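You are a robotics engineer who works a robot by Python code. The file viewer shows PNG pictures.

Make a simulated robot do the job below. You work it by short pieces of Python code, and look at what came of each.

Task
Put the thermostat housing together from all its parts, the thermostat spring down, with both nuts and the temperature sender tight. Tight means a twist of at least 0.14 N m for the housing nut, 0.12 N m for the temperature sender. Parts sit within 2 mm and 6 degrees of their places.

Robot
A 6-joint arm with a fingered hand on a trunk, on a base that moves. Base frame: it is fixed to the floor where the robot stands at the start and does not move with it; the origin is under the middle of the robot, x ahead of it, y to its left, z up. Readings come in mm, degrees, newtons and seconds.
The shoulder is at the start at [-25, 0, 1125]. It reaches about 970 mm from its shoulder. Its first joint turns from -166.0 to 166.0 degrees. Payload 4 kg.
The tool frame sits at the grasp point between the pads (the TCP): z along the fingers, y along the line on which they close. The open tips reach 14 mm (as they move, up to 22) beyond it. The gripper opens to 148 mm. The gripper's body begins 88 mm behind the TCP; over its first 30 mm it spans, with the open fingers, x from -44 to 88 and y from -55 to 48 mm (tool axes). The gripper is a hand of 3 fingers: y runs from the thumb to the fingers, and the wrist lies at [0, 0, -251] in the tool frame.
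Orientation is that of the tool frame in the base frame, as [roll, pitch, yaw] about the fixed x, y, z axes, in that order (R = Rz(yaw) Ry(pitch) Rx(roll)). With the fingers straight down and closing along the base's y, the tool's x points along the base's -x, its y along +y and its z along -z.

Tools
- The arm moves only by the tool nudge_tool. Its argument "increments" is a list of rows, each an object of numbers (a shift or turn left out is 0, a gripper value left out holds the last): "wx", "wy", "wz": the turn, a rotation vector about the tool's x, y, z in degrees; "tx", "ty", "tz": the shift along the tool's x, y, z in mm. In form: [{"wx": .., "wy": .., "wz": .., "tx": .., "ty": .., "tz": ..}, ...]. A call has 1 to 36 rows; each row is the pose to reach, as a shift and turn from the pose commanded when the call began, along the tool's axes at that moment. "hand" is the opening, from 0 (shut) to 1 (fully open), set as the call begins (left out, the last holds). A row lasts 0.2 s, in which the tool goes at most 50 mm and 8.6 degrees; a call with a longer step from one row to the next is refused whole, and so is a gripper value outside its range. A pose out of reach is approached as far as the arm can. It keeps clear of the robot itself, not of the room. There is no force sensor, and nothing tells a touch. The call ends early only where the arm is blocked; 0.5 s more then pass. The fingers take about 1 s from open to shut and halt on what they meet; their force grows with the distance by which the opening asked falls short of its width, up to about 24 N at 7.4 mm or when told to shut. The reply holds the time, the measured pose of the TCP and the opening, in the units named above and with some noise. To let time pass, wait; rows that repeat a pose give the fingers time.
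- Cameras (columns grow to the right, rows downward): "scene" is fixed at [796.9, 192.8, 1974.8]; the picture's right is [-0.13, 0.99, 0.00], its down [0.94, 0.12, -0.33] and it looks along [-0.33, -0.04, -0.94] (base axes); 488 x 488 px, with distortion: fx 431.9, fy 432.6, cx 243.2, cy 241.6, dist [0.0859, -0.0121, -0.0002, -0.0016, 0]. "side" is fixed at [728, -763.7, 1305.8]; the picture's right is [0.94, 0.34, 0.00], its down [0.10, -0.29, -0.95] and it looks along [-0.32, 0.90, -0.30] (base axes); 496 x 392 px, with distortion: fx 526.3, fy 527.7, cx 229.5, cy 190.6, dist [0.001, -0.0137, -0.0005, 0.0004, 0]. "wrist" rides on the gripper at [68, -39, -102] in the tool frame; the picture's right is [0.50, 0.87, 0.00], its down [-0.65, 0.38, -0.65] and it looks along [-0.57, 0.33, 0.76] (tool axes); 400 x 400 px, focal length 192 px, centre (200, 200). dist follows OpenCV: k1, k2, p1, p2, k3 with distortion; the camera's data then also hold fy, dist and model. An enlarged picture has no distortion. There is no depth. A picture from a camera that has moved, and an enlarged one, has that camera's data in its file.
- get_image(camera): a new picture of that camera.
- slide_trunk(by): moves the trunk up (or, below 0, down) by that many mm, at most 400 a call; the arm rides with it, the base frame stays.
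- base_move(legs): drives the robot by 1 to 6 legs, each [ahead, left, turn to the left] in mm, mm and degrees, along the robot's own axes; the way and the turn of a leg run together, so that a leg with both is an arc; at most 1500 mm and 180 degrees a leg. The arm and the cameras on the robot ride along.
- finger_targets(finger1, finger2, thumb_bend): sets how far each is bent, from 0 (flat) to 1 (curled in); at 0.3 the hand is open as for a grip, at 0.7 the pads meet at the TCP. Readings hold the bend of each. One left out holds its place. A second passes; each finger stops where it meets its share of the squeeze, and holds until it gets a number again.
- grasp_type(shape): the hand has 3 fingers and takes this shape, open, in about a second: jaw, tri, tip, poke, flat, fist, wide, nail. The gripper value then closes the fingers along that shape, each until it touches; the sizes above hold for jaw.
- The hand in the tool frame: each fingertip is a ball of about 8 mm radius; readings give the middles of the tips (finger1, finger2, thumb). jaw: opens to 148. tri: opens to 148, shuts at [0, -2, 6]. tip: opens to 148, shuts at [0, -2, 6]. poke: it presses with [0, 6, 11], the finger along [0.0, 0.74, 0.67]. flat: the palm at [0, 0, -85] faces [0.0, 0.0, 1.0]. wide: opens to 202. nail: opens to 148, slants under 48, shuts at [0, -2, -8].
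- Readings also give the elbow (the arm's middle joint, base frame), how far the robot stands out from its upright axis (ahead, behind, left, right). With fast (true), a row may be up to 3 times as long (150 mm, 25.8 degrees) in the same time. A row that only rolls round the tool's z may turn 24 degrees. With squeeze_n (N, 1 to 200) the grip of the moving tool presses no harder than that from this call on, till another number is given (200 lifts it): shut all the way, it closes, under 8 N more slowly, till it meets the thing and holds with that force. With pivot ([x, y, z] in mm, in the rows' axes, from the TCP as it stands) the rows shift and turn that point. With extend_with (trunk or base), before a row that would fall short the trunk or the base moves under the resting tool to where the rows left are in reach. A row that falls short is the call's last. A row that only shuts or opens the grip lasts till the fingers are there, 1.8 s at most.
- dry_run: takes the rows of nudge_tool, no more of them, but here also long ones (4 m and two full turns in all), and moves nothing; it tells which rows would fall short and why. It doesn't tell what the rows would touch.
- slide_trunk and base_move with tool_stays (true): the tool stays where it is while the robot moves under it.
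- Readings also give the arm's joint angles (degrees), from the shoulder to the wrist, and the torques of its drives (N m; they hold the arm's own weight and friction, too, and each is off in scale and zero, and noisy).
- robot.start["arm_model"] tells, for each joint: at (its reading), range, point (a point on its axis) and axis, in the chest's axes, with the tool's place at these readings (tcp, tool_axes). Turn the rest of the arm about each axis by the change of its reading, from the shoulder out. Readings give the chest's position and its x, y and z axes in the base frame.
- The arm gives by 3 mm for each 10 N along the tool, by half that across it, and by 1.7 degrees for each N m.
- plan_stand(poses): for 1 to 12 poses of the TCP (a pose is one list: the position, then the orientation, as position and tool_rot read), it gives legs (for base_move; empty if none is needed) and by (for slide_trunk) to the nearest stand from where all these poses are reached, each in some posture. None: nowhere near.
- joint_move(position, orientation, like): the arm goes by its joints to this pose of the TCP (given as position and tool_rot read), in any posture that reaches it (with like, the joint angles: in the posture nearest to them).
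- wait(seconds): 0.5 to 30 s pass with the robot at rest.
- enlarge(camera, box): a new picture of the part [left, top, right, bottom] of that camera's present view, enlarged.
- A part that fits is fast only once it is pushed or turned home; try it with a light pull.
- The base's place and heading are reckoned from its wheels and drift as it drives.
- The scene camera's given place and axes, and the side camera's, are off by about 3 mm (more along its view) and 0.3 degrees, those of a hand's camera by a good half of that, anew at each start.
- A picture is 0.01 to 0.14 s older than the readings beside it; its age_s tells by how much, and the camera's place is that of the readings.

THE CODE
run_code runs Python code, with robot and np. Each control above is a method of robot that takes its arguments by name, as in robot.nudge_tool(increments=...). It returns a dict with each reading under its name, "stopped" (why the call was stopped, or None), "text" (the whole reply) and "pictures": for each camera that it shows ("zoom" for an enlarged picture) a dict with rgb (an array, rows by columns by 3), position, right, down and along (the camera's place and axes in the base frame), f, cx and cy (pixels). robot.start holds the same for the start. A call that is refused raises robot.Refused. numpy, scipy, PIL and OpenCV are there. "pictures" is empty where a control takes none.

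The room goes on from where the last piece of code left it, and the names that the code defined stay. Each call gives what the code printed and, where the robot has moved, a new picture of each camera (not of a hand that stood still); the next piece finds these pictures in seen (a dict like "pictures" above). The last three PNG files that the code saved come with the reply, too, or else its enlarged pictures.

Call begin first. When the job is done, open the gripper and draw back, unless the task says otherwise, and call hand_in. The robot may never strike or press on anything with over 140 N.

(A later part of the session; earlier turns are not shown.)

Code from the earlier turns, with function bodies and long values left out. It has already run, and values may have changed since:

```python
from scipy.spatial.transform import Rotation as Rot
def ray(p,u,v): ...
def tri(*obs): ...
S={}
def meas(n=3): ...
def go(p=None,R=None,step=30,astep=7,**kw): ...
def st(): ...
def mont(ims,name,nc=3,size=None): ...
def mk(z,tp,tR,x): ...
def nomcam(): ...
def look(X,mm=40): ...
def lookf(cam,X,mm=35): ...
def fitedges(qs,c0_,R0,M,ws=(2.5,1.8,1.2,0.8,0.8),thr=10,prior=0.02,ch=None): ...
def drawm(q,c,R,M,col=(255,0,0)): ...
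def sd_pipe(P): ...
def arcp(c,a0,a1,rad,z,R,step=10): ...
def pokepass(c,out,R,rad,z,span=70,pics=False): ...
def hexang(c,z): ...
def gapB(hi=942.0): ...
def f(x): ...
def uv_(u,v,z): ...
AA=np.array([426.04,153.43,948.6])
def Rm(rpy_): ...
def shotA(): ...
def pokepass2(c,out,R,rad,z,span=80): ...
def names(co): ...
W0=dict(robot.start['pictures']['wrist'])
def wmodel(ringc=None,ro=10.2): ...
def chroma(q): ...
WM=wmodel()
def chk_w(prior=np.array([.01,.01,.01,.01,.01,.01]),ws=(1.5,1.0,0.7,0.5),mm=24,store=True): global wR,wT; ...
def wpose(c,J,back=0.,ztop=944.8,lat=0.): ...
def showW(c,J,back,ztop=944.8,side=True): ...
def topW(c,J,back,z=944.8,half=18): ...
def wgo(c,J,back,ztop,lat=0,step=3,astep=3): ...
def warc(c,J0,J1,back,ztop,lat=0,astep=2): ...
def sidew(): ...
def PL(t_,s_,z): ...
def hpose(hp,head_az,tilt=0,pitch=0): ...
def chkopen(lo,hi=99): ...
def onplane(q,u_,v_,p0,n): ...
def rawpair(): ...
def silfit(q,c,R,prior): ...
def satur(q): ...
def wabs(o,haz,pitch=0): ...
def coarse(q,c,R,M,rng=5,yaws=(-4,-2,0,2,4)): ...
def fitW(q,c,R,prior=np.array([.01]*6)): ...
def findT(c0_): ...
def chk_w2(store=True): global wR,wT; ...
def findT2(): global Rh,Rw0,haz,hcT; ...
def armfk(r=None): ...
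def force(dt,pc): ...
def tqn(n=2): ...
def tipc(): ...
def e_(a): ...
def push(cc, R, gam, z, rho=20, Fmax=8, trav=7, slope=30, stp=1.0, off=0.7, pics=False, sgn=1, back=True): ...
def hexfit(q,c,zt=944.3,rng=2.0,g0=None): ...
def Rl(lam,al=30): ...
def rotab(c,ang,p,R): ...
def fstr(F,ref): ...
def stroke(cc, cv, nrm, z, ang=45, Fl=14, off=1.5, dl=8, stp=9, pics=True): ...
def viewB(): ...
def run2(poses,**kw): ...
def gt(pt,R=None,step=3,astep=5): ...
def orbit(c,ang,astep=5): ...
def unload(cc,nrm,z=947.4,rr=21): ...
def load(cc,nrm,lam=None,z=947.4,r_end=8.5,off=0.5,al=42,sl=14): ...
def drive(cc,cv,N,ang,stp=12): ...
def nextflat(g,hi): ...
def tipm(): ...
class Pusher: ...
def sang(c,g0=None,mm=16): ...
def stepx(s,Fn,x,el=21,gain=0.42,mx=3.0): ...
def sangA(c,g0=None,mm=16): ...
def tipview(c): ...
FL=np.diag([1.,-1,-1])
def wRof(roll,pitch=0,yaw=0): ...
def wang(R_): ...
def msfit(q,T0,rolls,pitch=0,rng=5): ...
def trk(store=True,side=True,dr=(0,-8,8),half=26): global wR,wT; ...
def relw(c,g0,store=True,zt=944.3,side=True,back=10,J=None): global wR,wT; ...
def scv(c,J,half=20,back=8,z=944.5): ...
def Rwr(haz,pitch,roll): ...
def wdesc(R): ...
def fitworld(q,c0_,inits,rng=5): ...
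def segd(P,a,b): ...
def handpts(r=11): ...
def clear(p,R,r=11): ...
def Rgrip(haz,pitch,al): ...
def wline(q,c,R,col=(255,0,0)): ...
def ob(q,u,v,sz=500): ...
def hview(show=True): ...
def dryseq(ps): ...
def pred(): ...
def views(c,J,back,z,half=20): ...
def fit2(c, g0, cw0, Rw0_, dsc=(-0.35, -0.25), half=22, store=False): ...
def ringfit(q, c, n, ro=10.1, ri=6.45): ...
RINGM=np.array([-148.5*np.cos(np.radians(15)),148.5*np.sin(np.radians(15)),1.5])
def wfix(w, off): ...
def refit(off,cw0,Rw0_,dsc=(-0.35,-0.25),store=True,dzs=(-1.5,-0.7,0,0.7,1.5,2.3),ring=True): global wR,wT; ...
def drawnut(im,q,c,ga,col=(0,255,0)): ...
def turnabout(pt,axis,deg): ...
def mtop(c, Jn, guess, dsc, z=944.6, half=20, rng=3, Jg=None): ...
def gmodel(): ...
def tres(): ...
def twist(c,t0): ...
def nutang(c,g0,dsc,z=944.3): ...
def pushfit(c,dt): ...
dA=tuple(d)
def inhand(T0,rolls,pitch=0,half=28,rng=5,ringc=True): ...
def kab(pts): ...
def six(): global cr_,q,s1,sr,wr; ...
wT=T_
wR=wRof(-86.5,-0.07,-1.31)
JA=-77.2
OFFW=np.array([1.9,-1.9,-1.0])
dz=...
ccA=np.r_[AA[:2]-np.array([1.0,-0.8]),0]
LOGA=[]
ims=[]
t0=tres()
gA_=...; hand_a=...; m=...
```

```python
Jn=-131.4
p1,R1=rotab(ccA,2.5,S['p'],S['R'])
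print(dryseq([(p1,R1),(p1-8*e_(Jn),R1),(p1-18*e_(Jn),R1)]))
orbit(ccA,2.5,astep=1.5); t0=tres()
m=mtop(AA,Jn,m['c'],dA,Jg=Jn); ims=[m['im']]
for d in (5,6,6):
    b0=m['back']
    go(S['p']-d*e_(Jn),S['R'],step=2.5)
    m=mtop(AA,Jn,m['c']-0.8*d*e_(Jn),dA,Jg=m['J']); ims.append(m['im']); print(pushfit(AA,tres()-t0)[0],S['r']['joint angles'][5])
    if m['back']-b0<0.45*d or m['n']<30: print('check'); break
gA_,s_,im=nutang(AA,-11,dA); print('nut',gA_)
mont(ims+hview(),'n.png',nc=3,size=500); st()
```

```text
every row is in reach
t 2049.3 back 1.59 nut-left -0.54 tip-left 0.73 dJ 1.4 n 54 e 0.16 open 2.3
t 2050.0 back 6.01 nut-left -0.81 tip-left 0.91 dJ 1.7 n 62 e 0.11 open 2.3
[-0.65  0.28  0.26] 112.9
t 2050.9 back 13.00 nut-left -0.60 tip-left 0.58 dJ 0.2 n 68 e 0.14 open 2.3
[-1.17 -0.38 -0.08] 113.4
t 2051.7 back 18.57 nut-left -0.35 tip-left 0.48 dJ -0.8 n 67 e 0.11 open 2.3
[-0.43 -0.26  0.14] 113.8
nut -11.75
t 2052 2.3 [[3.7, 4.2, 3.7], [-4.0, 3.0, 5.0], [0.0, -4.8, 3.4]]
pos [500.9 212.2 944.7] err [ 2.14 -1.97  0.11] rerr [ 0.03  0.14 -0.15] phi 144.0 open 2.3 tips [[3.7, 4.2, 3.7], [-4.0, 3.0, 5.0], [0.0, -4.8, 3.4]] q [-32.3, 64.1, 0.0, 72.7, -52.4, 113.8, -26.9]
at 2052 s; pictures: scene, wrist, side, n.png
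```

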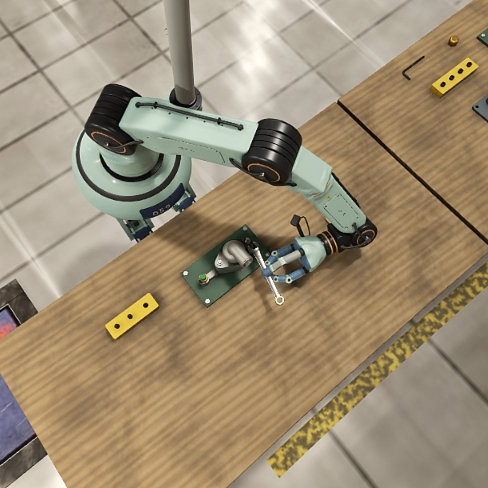

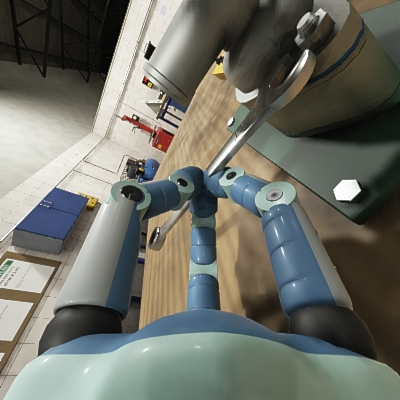

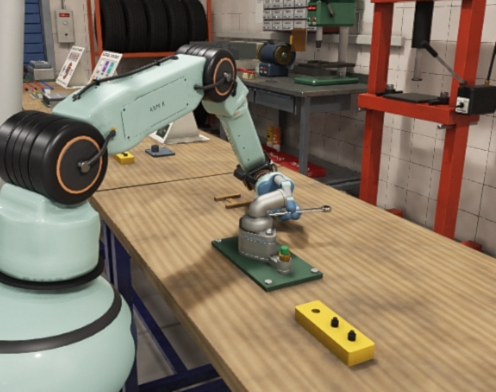

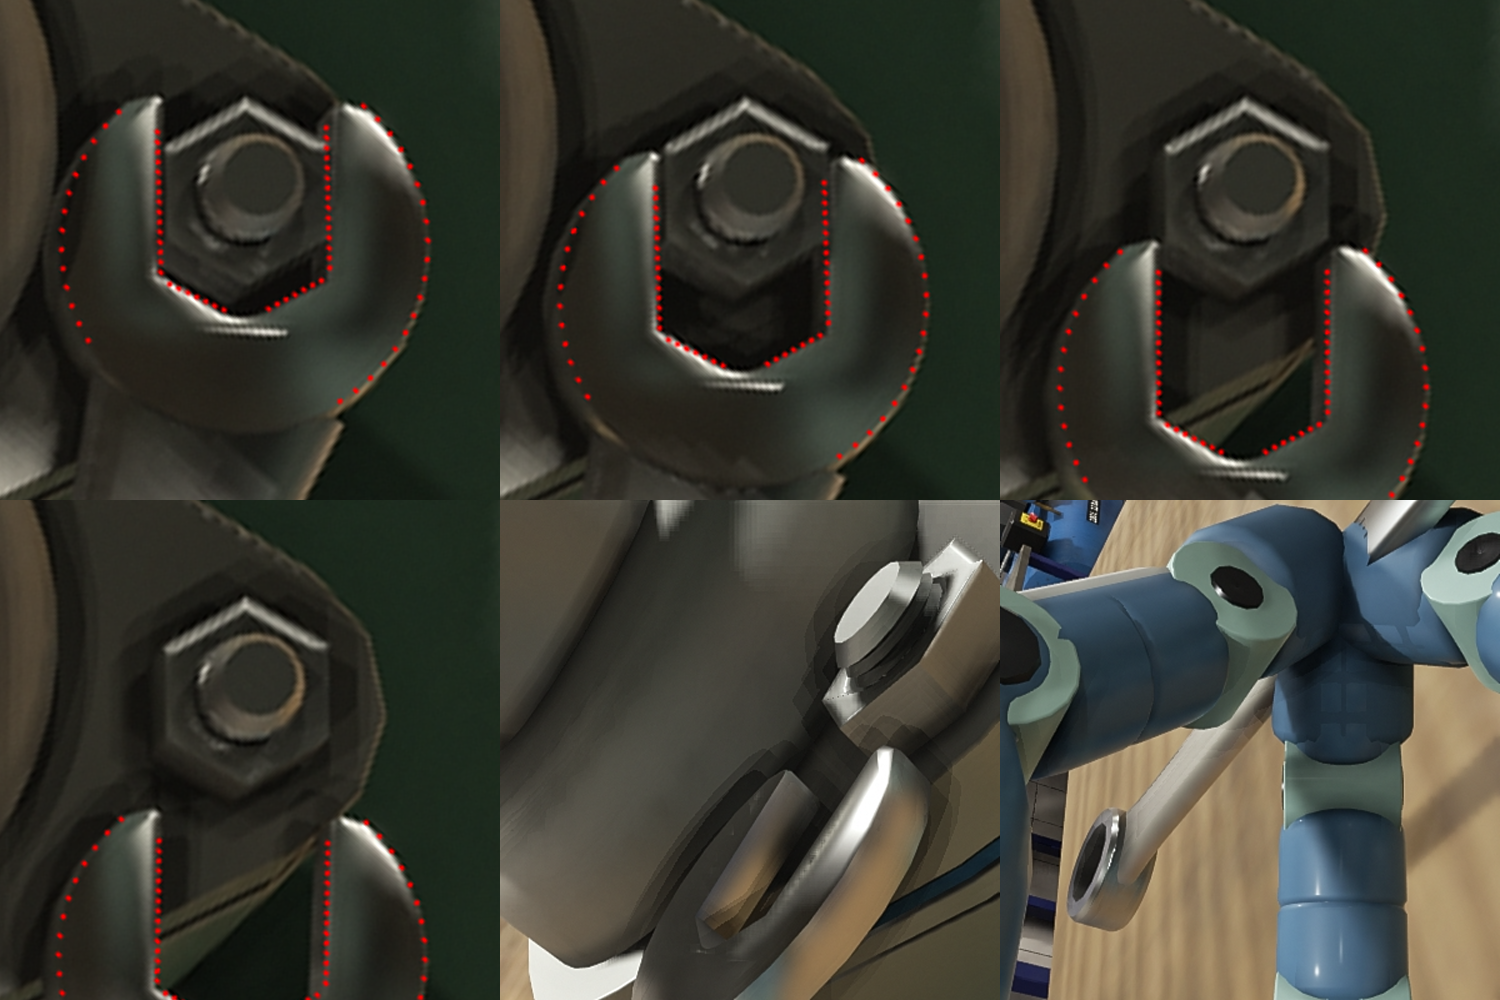

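```python
import inspect
print(FL)
a=robot.get_image(camera='scene')['pictures']['scene']; b=robot.get_image(camera='side')['pictures']['side']; c_=robot.get_image(camera='wrist')['pictures']['wrist']
mont([a,b,c_],'a.png',nc=3,size=600)
six()
```

```text
[[ 1.  0.  0.]
 [ 0. -1.  0.]
 [ 0.  0. -1.]]
at 2052 s; pictures: a.png, n.png
```

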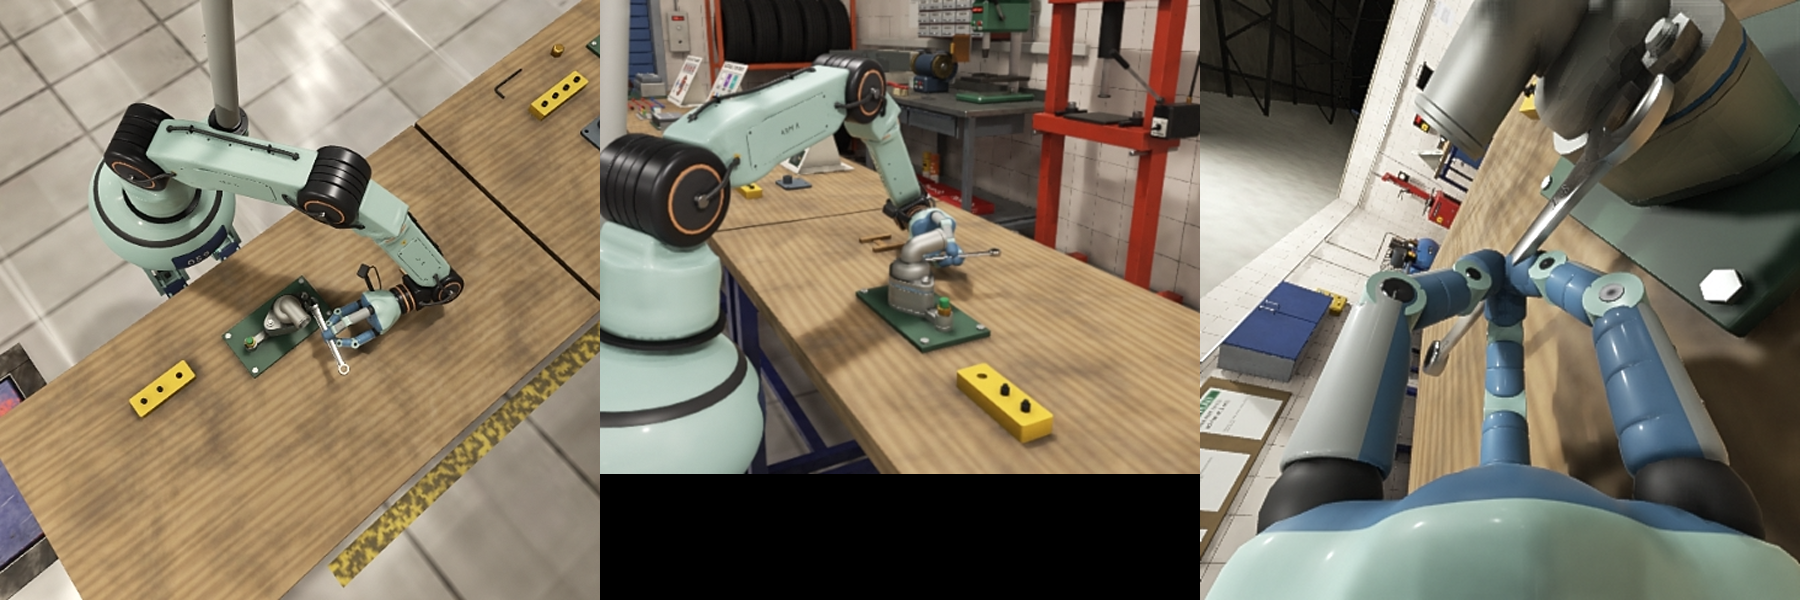

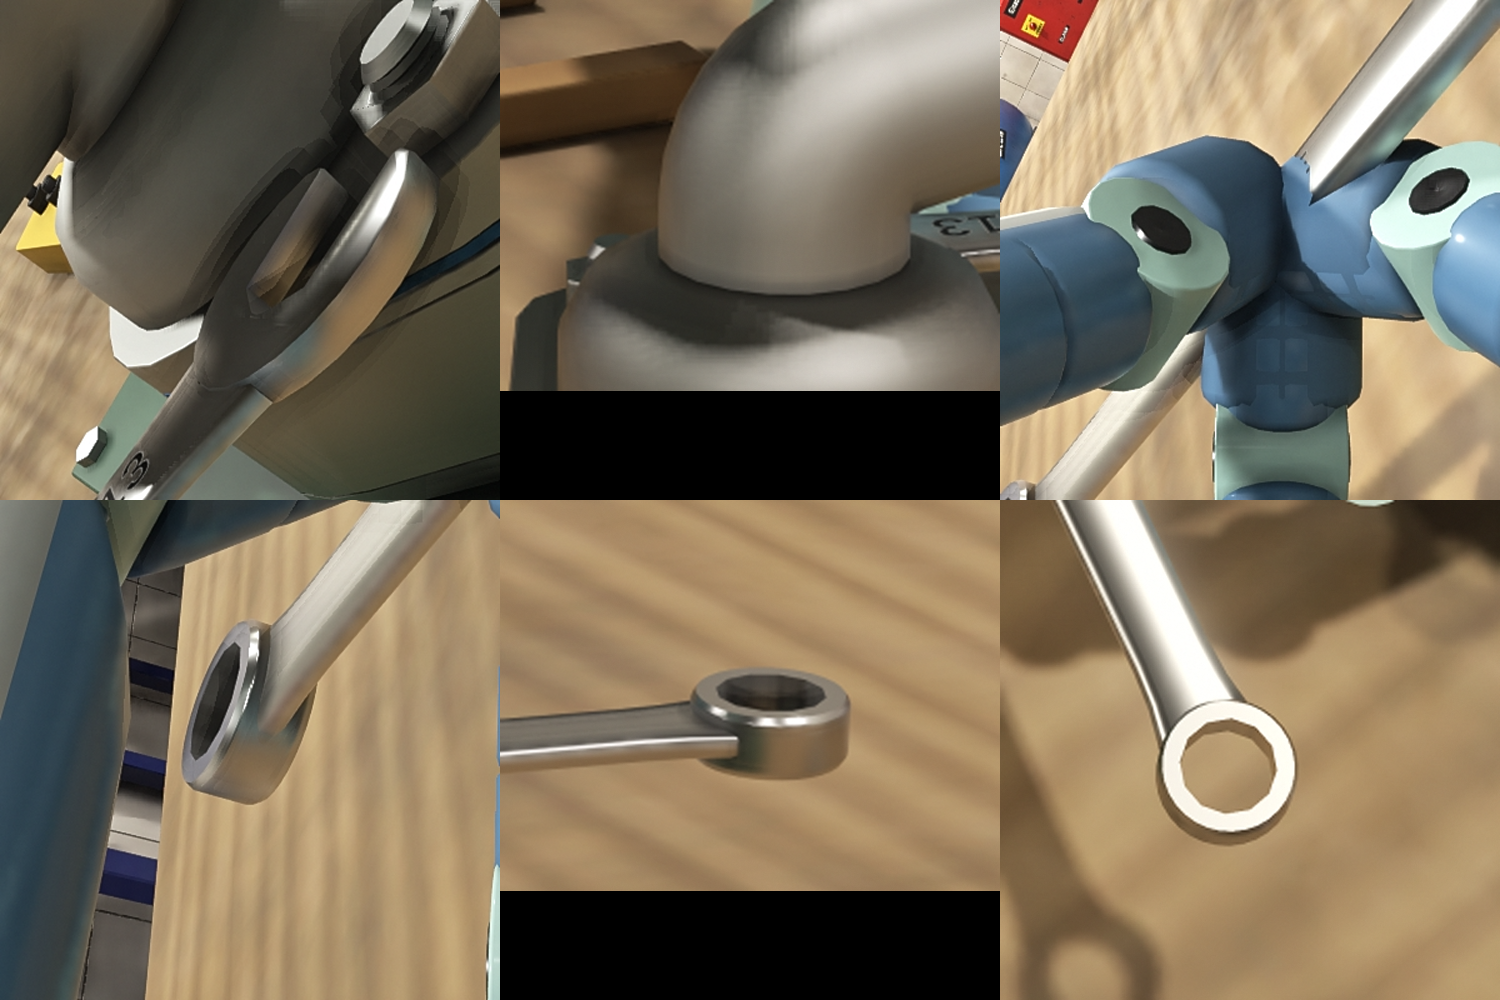

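```python
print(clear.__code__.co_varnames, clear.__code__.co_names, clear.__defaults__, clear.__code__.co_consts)
print(wdesc(pred()[1]), pred()[0])
p0=S['p'].copy(); R0=S['R'].copy()
P1=(p0+35*e_(49),R0)
P2=(np.array([560,255,944.]),Rgrip(216,0,80))
P3=(np.array([585,262,925.]),Rgrip(220,0,62))
P4=(np.array([590,262,912.]),Rgrip(225,0,42))
P5=(np.array([590,262,910.]),Rgrip(225,0,0))
for P in [(p0,R0),P1,P2,P3,P4,P5]:
    try: print(clear(P[0],P[1],S['r']))
    except Exception as e: print('ERR',e)
print(dryseq([P1,P2,P3,P4,P5]))
print(np.degrees(Rot.from_matrix(R0.T@Rgrip(213,0,86.5)).as_rotvec()))
```

```text
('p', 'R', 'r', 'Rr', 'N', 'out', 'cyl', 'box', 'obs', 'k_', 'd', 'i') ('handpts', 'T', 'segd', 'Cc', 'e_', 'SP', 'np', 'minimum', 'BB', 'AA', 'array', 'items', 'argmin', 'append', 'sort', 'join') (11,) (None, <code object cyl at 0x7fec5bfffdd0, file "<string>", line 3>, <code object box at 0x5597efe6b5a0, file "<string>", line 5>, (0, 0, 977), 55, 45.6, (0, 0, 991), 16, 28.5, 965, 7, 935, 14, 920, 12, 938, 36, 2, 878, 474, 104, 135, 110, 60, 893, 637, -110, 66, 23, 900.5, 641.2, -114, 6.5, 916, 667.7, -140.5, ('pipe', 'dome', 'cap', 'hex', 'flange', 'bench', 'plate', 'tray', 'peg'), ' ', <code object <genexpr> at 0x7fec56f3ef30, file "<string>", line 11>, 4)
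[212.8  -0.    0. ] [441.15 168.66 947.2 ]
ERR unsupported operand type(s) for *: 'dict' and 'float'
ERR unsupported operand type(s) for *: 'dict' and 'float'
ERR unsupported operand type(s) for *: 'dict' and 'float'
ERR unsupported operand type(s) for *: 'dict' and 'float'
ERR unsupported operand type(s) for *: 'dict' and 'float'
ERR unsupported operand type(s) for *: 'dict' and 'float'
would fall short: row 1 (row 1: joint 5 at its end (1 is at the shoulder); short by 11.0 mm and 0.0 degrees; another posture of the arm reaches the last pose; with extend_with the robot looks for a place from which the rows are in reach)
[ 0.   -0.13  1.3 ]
at 2052 s; pictures: scene, wrist, side
```

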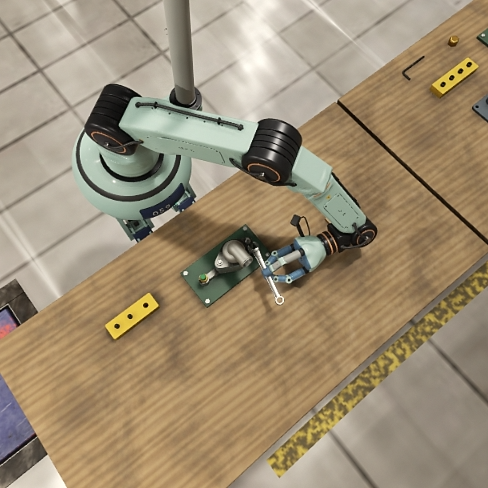

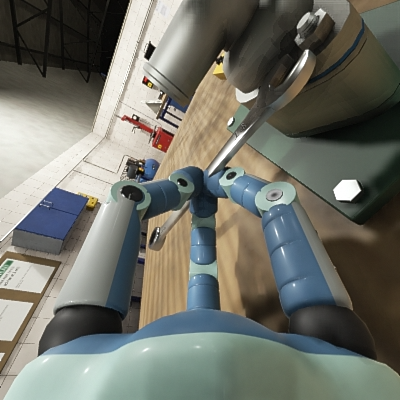

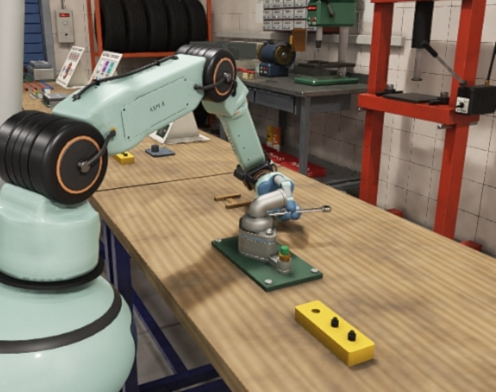

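```python
def hp(head,haz,al,pitch=0):
    R=Rgrip(haz,pitch,al); return np.array(head,float)-R@wT-OFFW,R
h0=pred()[0]
Pa=hp(h0+12*e_(49)+[0,0,1],218,85)
Pb=hp(h0+35*e_(55)+[0,0,2],223,78)
Pc=hp([500,225,940],225,68)
Pd=hp([530,225,922],225,55)
Pe=hp([540,225,906],225,38)
Pf=hp([540,225,906],225,0)
seq=[Pa,Pb,Pc,Pd,Pe,Pf]
for P in [(p0,R0)]+seq: print(P[0],clear(P[0],P[1]))
print(dryseq(seq))
```

```text
[498.76 214.17 944.59] bench/wrist 17 plate/f1 29 pipe/th 33 flange/f1 43
[502.58 228.38 947.38] bench/wrist 26 plate/f1 36 pipe/th 44 flange/f1 56
[510.19 252.78 948.91] bench/palm 43 plate/f1 54 pipe/th 67 flange/f1 81
[546.96 282.3  940.51] bench/f1 43 plate/f1 89 pipe/f1 105 flange/f1 121
[576.96 282.29 923.56] bench/f1 27 pipe/cam 81 plate/f1 105 dome/cam 115
[587.22 282.04 908.89] bench/f1 13 pipe/cam 58 dome/cam 103 plate/f1 111
[588.68 280.58 911.1 ] bench/f1 17 pipe/cam 44 dome/cam 94 flange/cam 103
every row is in reach
at 2052 s; pictures: scene, wrist, side
```

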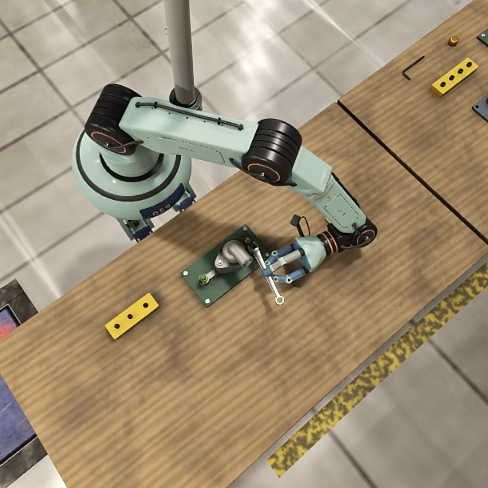

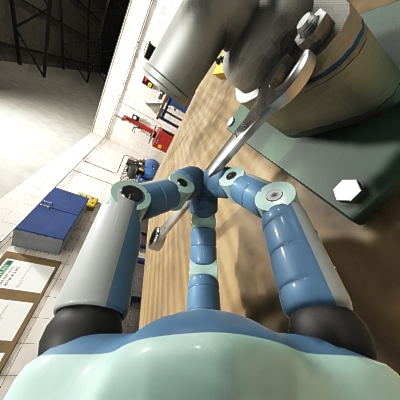

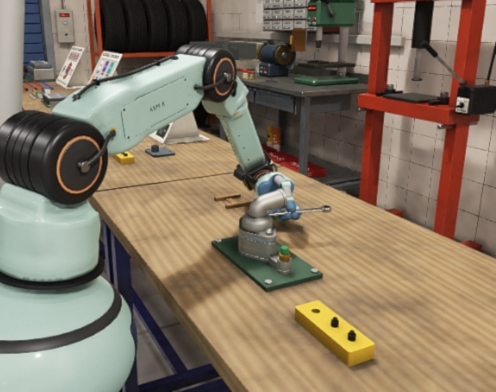

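```python
go(*Pa,step=3,astep=1.5); go(*Pb,step=5,astep=2); go(*Pc,step=7,astep=2.5); go(*Pd,step=6,astep=2.5); st()
Pe=hp([540,225,910],225,38); go(*Pe,step=4,astep=2.5); st()
T_,R_,h_,n_,ims=inhand(np.array([73.7,-2.2,9.]),[-89,-80,-98])
mont(ims+[lookf('side',S['p'],90)['rgb']],'a.png',nc=3,size=500)
```

```text
pos [578.2 281.4 923.8] err [ 1.24 -0.89  0.24] rerr [-0.28  0.    0.  ] phi 135.3 open 2.1 tips [[3.7, 4.2, 3.7], [-4.0, 3.0, 5.0], [0.1, -5.5, 3.6]] q [-27.0, 54.2, 0.0, 71.9, -50.5, 84.7, -40.2]
pos [590.8 281.7 912.1] err [ 3.58 -0.34 -0.79] rerr [0.21 0.21 0.  ] phi 135.0 open 2.1 tips [[3.7, 4.2, 3.7], [-4.0, 3.0, 5.0], [0.1, -5.5, 3.6]] q [-21.9, 47.0, 0.0, 77.9, -40.6, 69.8, -46.6]
t 2060 head [ 69.    -8.52 -15.76] [-91.49   1.93  -1.49] (head only [-91.53   2.64  -2.84] ) e 0.08 n 41 handle [ -0.01  -7.52 -18.15] open 2.1 [[3.7, 4.2, 3.7], [-4.0, 3.0, 5.0], [0.1, -5.5, 3.6]]
at 2060 s; pictures: scene, wrist, side, a.png
```

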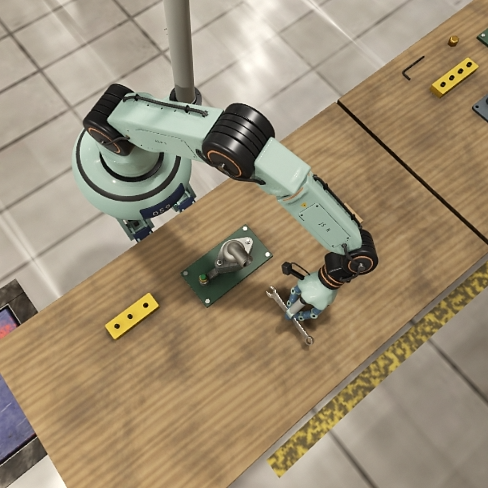

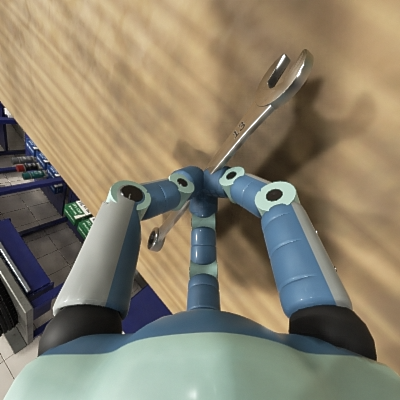

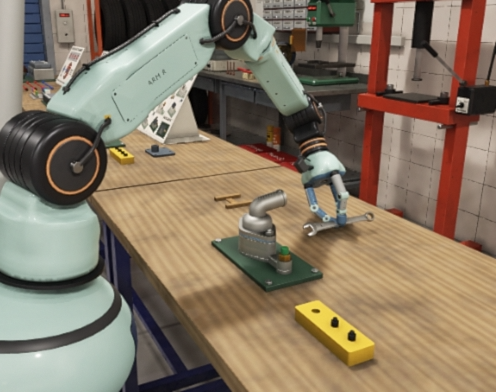

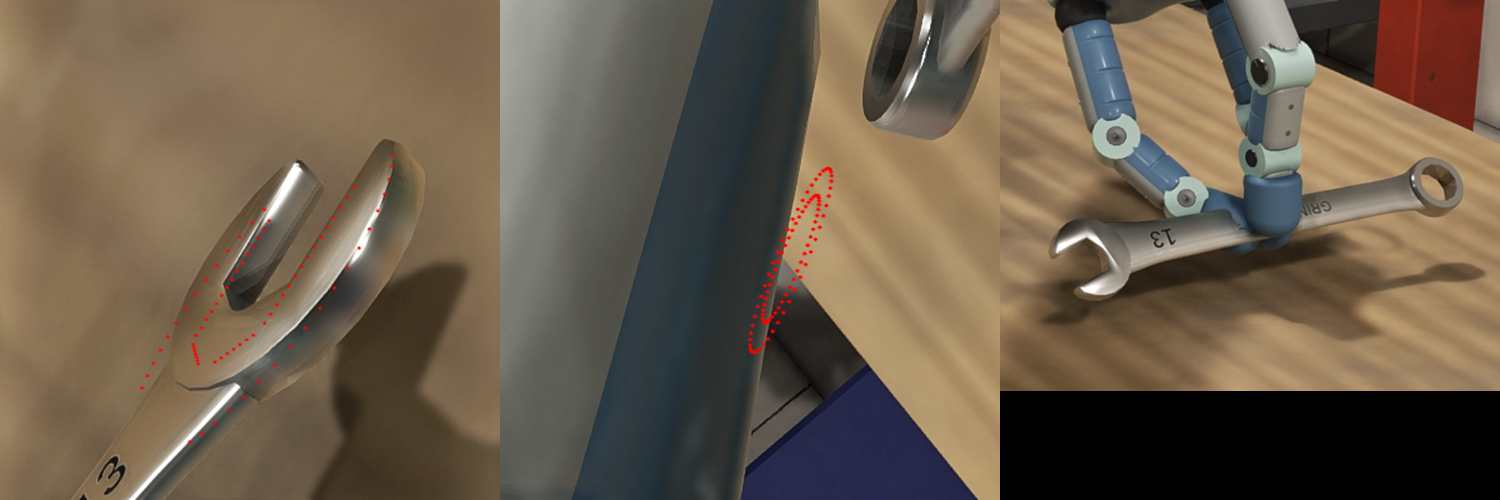

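```python
pm,Rm_=meas(3); print(pm,pm-S['p'])
off=pm-S['p']
hc=pm+S['R']@np.array([73.7,-2.2,7.])
qs=lookf('side',hc,30); qc=lookf('scene',hc,30); qw=look(hc,30)
o=fitworld(qs,hc,[S['R']@wRof(r_) for r_ in (-89,-80,-100)],rng=6)
for b in o: print('side',S['R'].T@(b[1]-pm),wang(S['R'].T@b[2]),b[3],b[4])
o2=msfit(qw,np.array([73.7,-2.2,6.]),[-89,-80,-98,-72],rng=4)
for b in o2: print('wrist',b[1],wang(b[2]),b[5],b[6])
rc=pm+S['R']@np.array([-75.5,-2.2,7.]); rs=lookf('side',rc,30); rsc=lookf('scene',rc,30); rw=look(rc,30)
mont([drawm(qs,o[0][1],o[0][2],WM),qc['rgb'],drawm(qw,o2[0][3],o2[0][4],WM),rs,rsc,rw],'a.png',nc=3,size=500)
```

```text
[590.4  281.63 912.2 ] [ 3.18 -0.4  -0.69]
side [80.1  -6.65  9.4 ] [-83.03  -0.41  -5.3 ] 0.059038054945423545 76
side [81.54 -8.86  9.87] [-82.65  -0.28  -5.35] 0.06311105220726382 76
side [81.1  -8.17  9.72] [-82.68  -0.4   -5.77] 0.07028963789179404 76
wrist [ 67.55 -11.15 -23.14] [-92.95   7.07  -3.35] 0.07075035393486911 45
wrist [73.26 -4.28  0.73] [-69.06 -23.24   3.56] 0.06755637881292792 37
wrist [71.73  3.2  11.55] [-79.42   6.7   -0.71] 0.14649338425116878 43
wrist [78.49 -4.83 -1.99] [-98.02   3.07   1.72] 0.09130889071359646 23
at 2062 s; pictures: scene, wrist, side, a.png
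```

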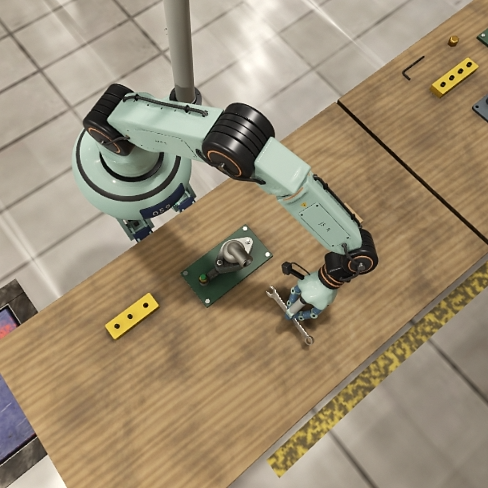

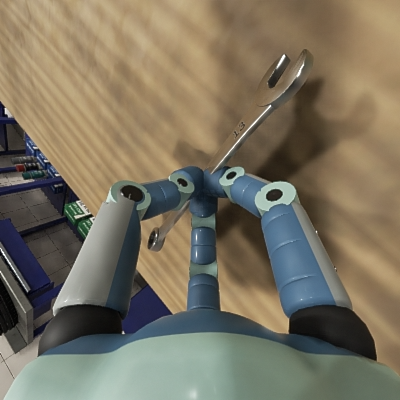

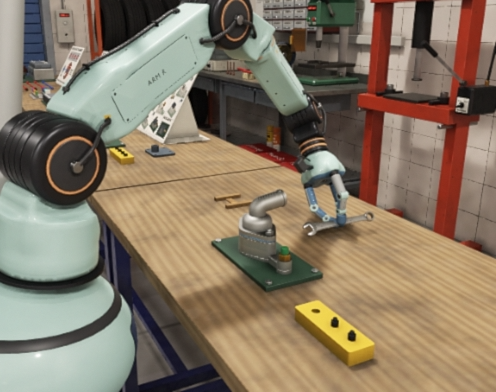

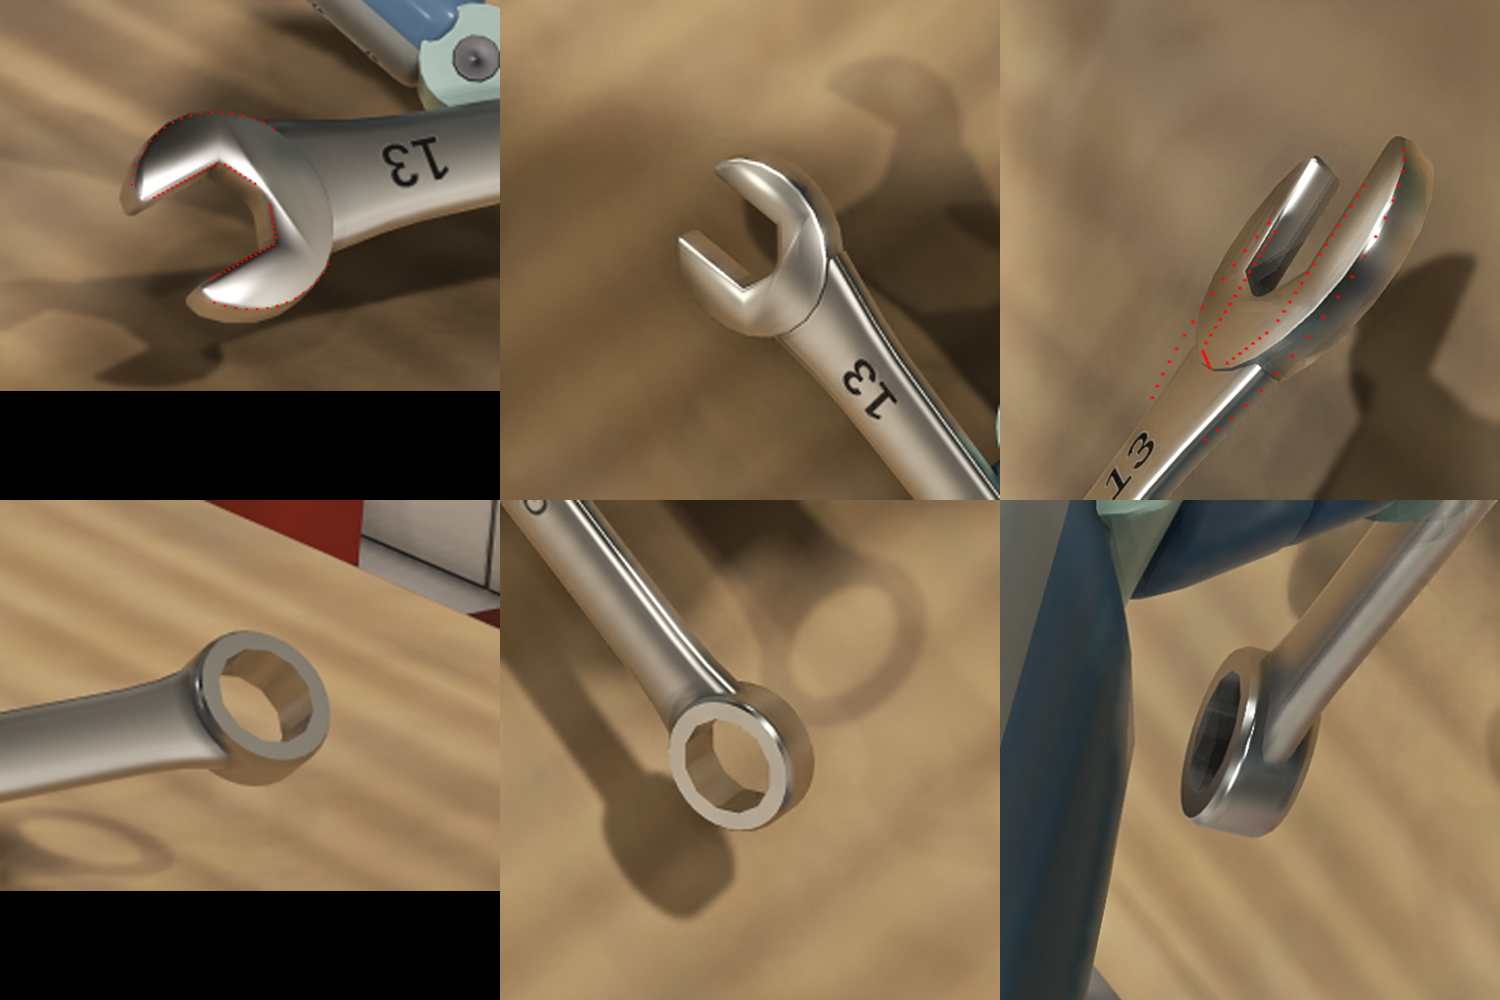

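```python
def T_of(X): return S['R'].T@(X-pm)
r1=tri(ob(rs,264,194),ob(rsc,227,264),ob(rw,217,233)); print(r1,T_of(r1[0]))
r2=tri(ob(qs,277,243),ob(qc,244,289),ob(qw,247,273)); print(r2,T_of(r2[0]))
r3=tri(ob(qs,219,161),ob(qc,278,220)); print(r3,T_of(r3[0]))
r3=tri(ob(qs,219,161),ob(qc,278,220),ob(qw,308,272)); print(r3,T_of(r3[0]))
print(RINGM); print(WM[0][::4])
c0=(r2[0]+r3[0])/2+1*(S['R']@wR)[:,0]
c_,R_,e,n=fitedges([satur(qs),satur(qc),satur(qw)],c0,S['R']@wRof(-85,0,-3),WM,ws=(2,1.5,1.0,0.7),prior=np.array([.01]*6)); print(T_of(c_),wang(S['R'].T@R_),e,n)
mont([drawm(q_,c_,R_,WM) for q_ in (qs,qc,qw)],'a.png',size=500)
```

```text
(array([649.92, 326.18, 911.36]), [0.44, 0.42, 0.52]) [-73.58  -7.83   7.18]
(array([546.08, 225.54, 901.53]), [0.19, 0.21, 0.09]) [71.01  0.01 13.53]
(array([536.63, 229.69, 910.93]), [0.42, 0.42]) [74.75  1.8   0.2 ]
(array([536.83, 229.58, 911.11]), [0.32, 0.58, 0.32]) [74.69  1.51  0.2 ]
[-143.44   38.43    1.5 ]
[[ 10.89   9.8    0.  ]
 [  5.96  13.38   0.  ]
 [  0.    14.65   0.  ]
 [ -5.96  13.38   0.  ]
 [-10.89  -9.8    0.  ]
 [ -5.96 -13.38   0.  ]
 [ -0.   -14.65   0.  ]
 [  5.96 -13.38   0.  ]
 [ 10.89  -9.8    0.  ]
 [  0.4    6.75   0.  ]
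 [  3.6    6.75   0.  ]
 [  6.8    6.75   0.  ]
 [ -2.98   6.07   0.  ]
 [ -4.43   3.21   0.  ]
 [ -1.2   -6.75   0.  ]
 [  2.    -6.75   0.  ]
 [  5.2   -6.75   0.  ]
 [  8.4   -6.75   0.  ]
 [ -3.71  -4.64   0.  ]
 [ -5.16  -1.78   0.  ]]
[75.1   0.98  7.71] [-85.65  -0.33  -1.69] 0.13758176036800598 [77, 70, 49]
at 2062 s; pictures: a.png
```

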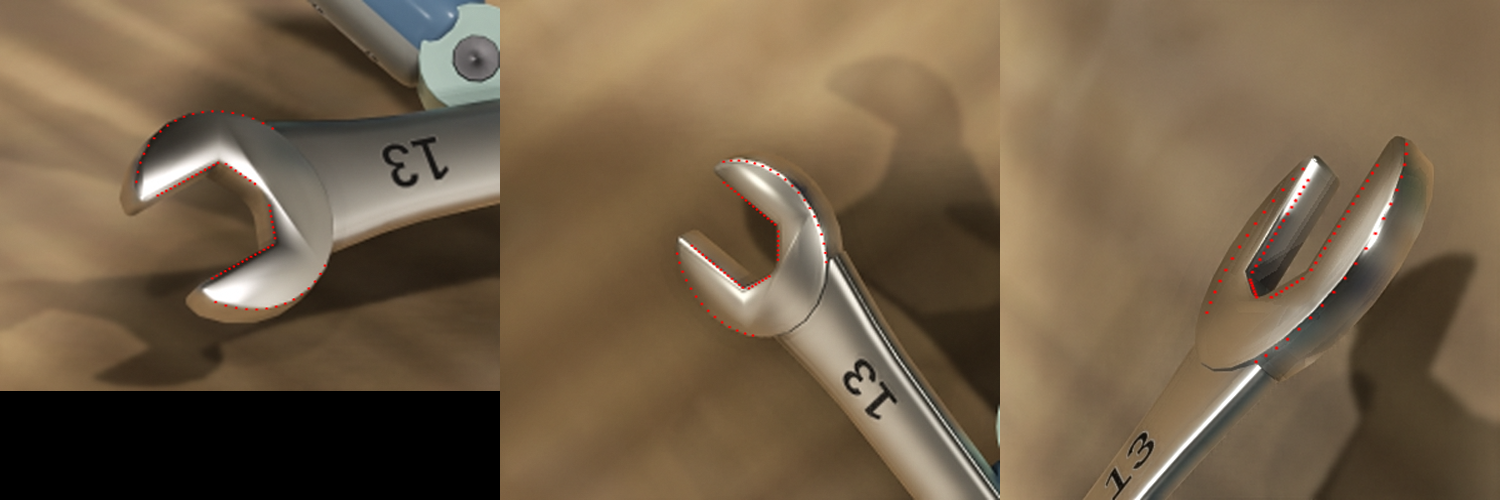

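```python
wT=np.array([75.1,1.0,7.7]); wR=wRof(-86,0,-2.8)
go([587,282,909],Rgrip(225,1.8,20),step=3,astep=2.5); go([587,282,907],Rgrip(225,1.8,0),step=3,astep=2.5); st()
def wmeas(T0=None,R0=None,show=True,name='a.png'):
    global pm
    T0=wT if T0 is None else T0; R0=wR if R0 is None else R0
    pm,Rq=meas(2); hc=pm+S['R']@T0; Rw=S['R']@R0
    qs=lookf('side',hc,30); qc=lookf('scene',hc,30); qw=look(hc,30)
    o=fitworld(qs,hc,[Rw],rng=6)[0]
    # slide along the side camera's ray, fit in side + wrist
    ray_=o[1]-np.array(qs['position']); ray_/=np.linalg.norm(ray_); s0=(hc-o[1])@ray_; res=[]
    sq=[satur(qs),satur(qw)]
    for s in s0+np.array([-6,-4,-2,0,2,4,6.]):
        c_,R_,e,n=fitedges(sq,o[1]+s*ray_,Rw,WM,ws=(1.5,1.0,0.7,0.5),prior=np.array([.01]*6)); res.append((sum(n)-100*e,c_,R_,e,n))
    res.sort(key=lambda x:-x[0]); _,c_,R_,e,n=res[0]
    r0=c_+R_@RINGM; rs=lookf('side',r0,30); rw=look(r0,30)
    us,i1=ringfit(rs,r0,R_[:,2],10.1,7.0)
    print('pm',pm,'head',c_,'T',S['R'].T@(c_-pm),wang(S['R'].T@R_),round(e,2),n)
    o_,d_=ray(rs,*us); b_=(o_-c_)@d_; disc=b_**2-((o_-c_)@(o_-c_)-np.linalg.norm(RINGM)**2)
    rp=min([o_+(-b_+sg*np.sqrt(max(disc,0)))*d_ for sg in (1,-1)],key=lambda x:np.linalg.norm(x-r0)); print('ring (side ray)',rp,S['R'].T@(rp-pm))
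    uw,i2=ringfit(rw,rp,R_[:,2],10.1,7.0); rt=tri((rs,*us),(rw,*uw)); print('ring tri',rt,S['R'].T@(rt[0]-pm))
    if show: mont([drawm(qs,c_,R_,WM),drawm(qw,c_,R_,WM),lookf('side',pm-[0,0,8],35)['rgb'],i1,i2,look(pm+S['R']@np.array([0,-3,4.]),30)['rgb']],name,nc=3,size=500)
    return c_,R_,rt[0]
c_,R_,rp=wmeas()
```

```text
pos [588.1 281.7 905.7] err [ 1.1 -0.3 -1.3] rerr [ 0.21  0.07 -0.01] phi 135.0 open 2.1 tips [[3.7, 4.2, 3.7], [-4.0, 3.0, 5.0], [0.1, -5.5, 3.6]] q [-7.2, 38.2, 0.0, 86.1, -0.8, 49.8, -83.0]
pm [588.5 281.7 905.5] head [523.63 298.03 872.  ] T [33.25 57.42 34.56] [-72.63   0.5  -19.55] 0.09 [52, 0]
ring (side ray) [654.14 368.64 866.08] [-109.08   15.06   36.01]
ring tri (array([653.68, 369.37, 866.15]), [0.54, 0.54]) [-109.26   15.9    35.94]
at 2067 s; pictures: scene, wrist, side, a.png
```

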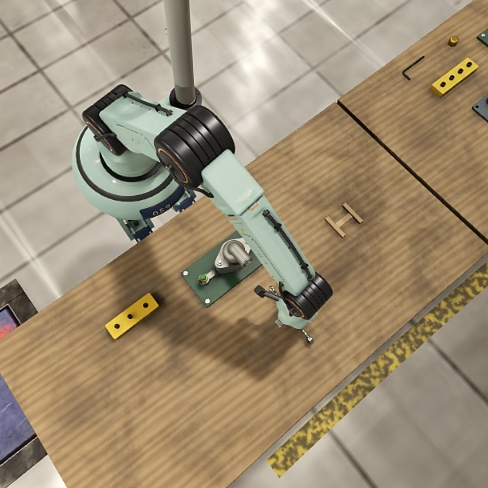

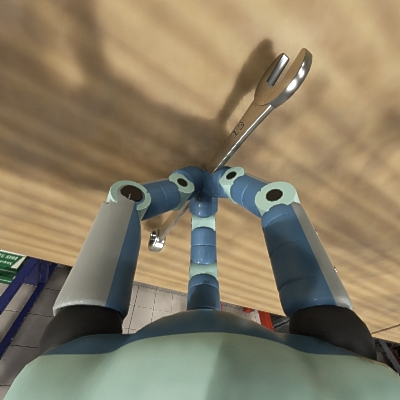

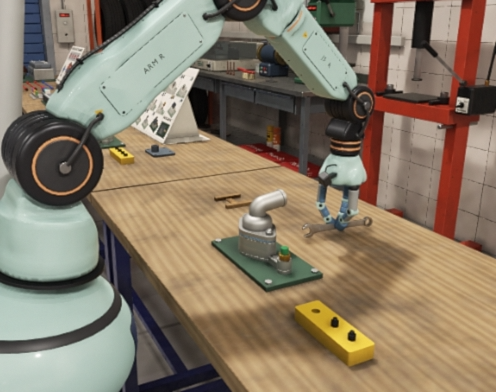

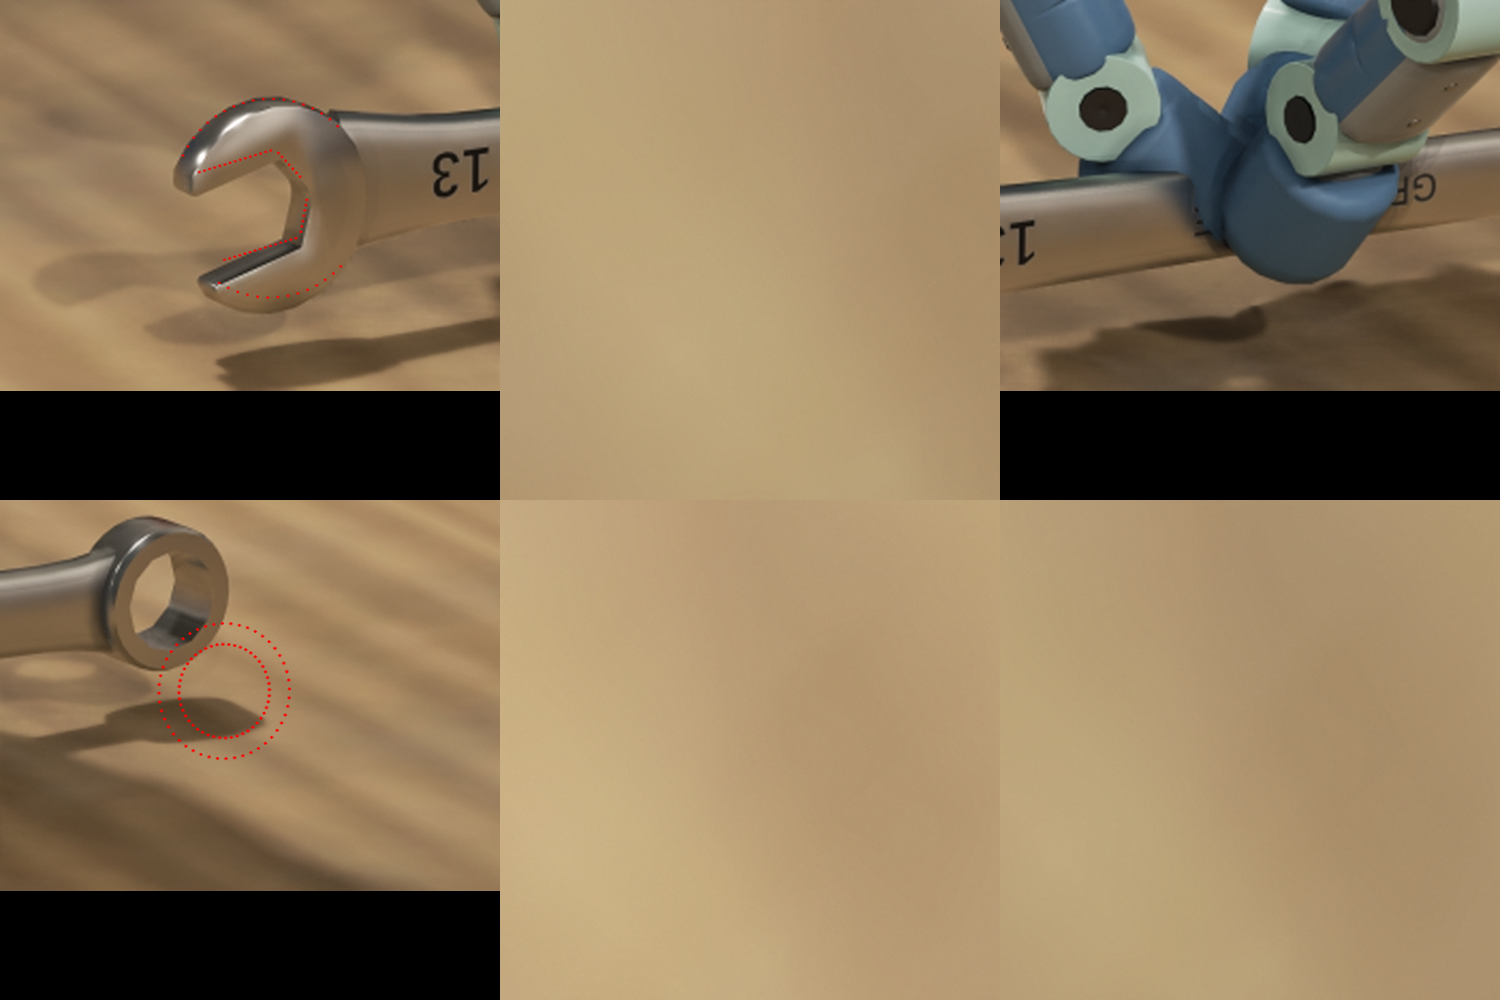

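```python
print({k:(v if k!='rgb' else None) for k,v in W0.items()})
print(nomcam()['position'],nomcam()['along']); print(seen['wrist']['position'],seen['wrist']['along'])
print(S['p'],S['R'],S['Rm'])
```

```text
{'position': array([ 231.4, -324. , 1250.8]), 'right': array([-0.5 ,  0.87, -0.  ]), 'down': array([0.65, 0.38, 0.65]), 'along': array([ 0.57,  0.33, -0.76]), 'f': 192.5, 'cx': 200.0, 'cy': 200.0, 'age_s': 0.021, 'rgb': None}
[24.62 37.98 18.15] [ 0.16  0.61 -0.77]
[ 571.8  206.6 1008.2] [ 0.15  0.62 -0.77]
[587. 282. 907.] [[-0.71 -0.71 -0.02]
 [-0.71  0.71 -0.02]
 [ 0.03  0.   -1.  ]] [[-0.71 -0.71 -0.02]
 [-0.71  0.71 -0.02]
 [ 0.03  0.   -1.  ]]
at 2067 s; pictures: none, as the robot has not moved
```

```python
import linecache,re
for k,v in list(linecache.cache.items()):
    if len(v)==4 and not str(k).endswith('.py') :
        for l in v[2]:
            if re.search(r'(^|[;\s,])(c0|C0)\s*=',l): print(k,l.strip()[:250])
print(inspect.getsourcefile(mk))
Rs_=Rm(robot.start['tool_rot']); print(Rs_.T@(W0['position']-np.array(robot.start['position'])))
print(S['Rm'].T@(np.array(seen['wrist']['position'])-S['pm']))
```

```text
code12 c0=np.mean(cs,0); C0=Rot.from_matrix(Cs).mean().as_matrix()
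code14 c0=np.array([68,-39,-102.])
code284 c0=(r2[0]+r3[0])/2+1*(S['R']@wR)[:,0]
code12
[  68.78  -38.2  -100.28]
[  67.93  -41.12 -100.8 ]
at 2067 s; pictures: none, as the robot has not moved
```

```python
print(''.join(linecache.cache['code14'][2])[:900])
c0=np.array([68,-39,-102.])
def wmeas(T0=None,R0=None,show=True,name='a.png',ds=(-6,-4,-2,0,2,4,6.)):
    global pm
    T0=wT if T0 is None else T0; R0=wR if R0 is None else R0
    pm,Rq=meas(2); hc=pm+S['R']@T0; Rw=S['R']@R0
    qs=lookf('side',hc,30); qw=look(hc,30); sq=[satur(qs),satur(qw)]
    c1_,R1_=coarse(sq[0],hc,Rw,WM,rng=6,yaws=(-4,0,4))
    ray_=c1_-np.array(qs['position']); ray_/=np.linalg.norm(ray_); s0=(hc-c1_)@ray_; res=[]
    for s in s0+np.array(ds):
        c_,R_,e,n=fitedges(sq,c1_+s*ray_,R1_,WM,ws=(1.5,1.0,0.7,0.5),prior=np.array([.01]*6)); res.append((sum(n)-100*e,c_,R_,e,n))
    res.sort(key=lambda x:-x[0]); _,c_,R_,e,n=res[0]
    r0=c_+R_@RINGM; rs=lookf('side',r0,30); rw=look(r0,30)
    us,i1=ringfit(rs,r0,R_[:,2],10.1,7.0)
    print('pm',pm,'head',c_,'T',S['R'].T@(c_-pm),wang(S['R'].T@R_),round(e,2),n,'open',S['r']['opening'],S['r']['fingertips'])
    o_,d_=ray(rs,*us); r0=o_+d_*((r0-o_)@d_)
    uw,i2=ringfit(rw,r0,R_[:,2],10.1,7.0); rt=tri((rs,*us),(rw,*uw)); print('ring tri',rt,S['R'].T@(rt[0]-pm),'len %.1f'%np.linalg.norm(rt[0]-c_))
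    if show: mont([drawm(qs,c_,R_,WM),drawm(qw,c_,R_,WM),lookf('side',pm-[0,0,8],35)['rgb'],i1,i2,look(pm+S['R']@np.array([0,-3,4.]),30)['rgb']],name,nc=3,size=500)
    return c_,R_,rt[0]
c_,R_,rp=wmeas()
```

```text
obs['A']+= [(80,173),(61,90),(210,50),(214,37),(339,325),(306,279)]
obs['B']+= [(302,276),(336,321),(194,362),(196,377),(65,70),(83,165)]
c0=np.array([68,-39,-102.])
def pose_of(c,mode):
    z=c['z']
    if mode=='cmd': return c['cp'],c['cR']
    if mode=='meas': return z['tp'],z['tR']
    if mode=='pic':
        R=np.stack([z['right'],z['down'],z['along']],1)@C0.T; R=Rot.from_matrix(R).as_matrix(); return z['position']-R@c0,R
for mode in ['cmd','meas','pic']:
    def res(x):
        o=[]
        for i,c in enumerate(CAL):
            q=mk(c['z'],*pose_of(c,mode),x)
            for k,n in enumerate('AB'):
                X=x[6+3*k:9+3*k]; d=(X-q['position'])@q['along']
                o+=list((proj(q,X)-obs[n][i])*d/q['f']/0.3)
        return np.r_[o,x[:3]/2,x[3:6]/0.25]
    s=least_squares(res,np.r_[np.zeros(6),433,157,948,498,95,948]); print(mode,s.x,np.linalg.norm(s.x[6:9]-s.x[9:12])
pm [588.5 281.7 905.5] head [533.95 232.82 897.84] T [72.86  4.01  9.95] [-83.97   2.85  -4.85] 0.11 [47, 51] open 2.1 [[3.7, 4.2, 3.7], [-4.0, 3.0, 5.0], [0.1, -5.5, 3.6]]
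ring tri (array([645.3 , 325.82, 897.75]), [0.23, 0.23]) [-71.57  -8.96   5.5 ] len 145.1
at 2068 s; pictures: scene, wrist, side, a.png
```

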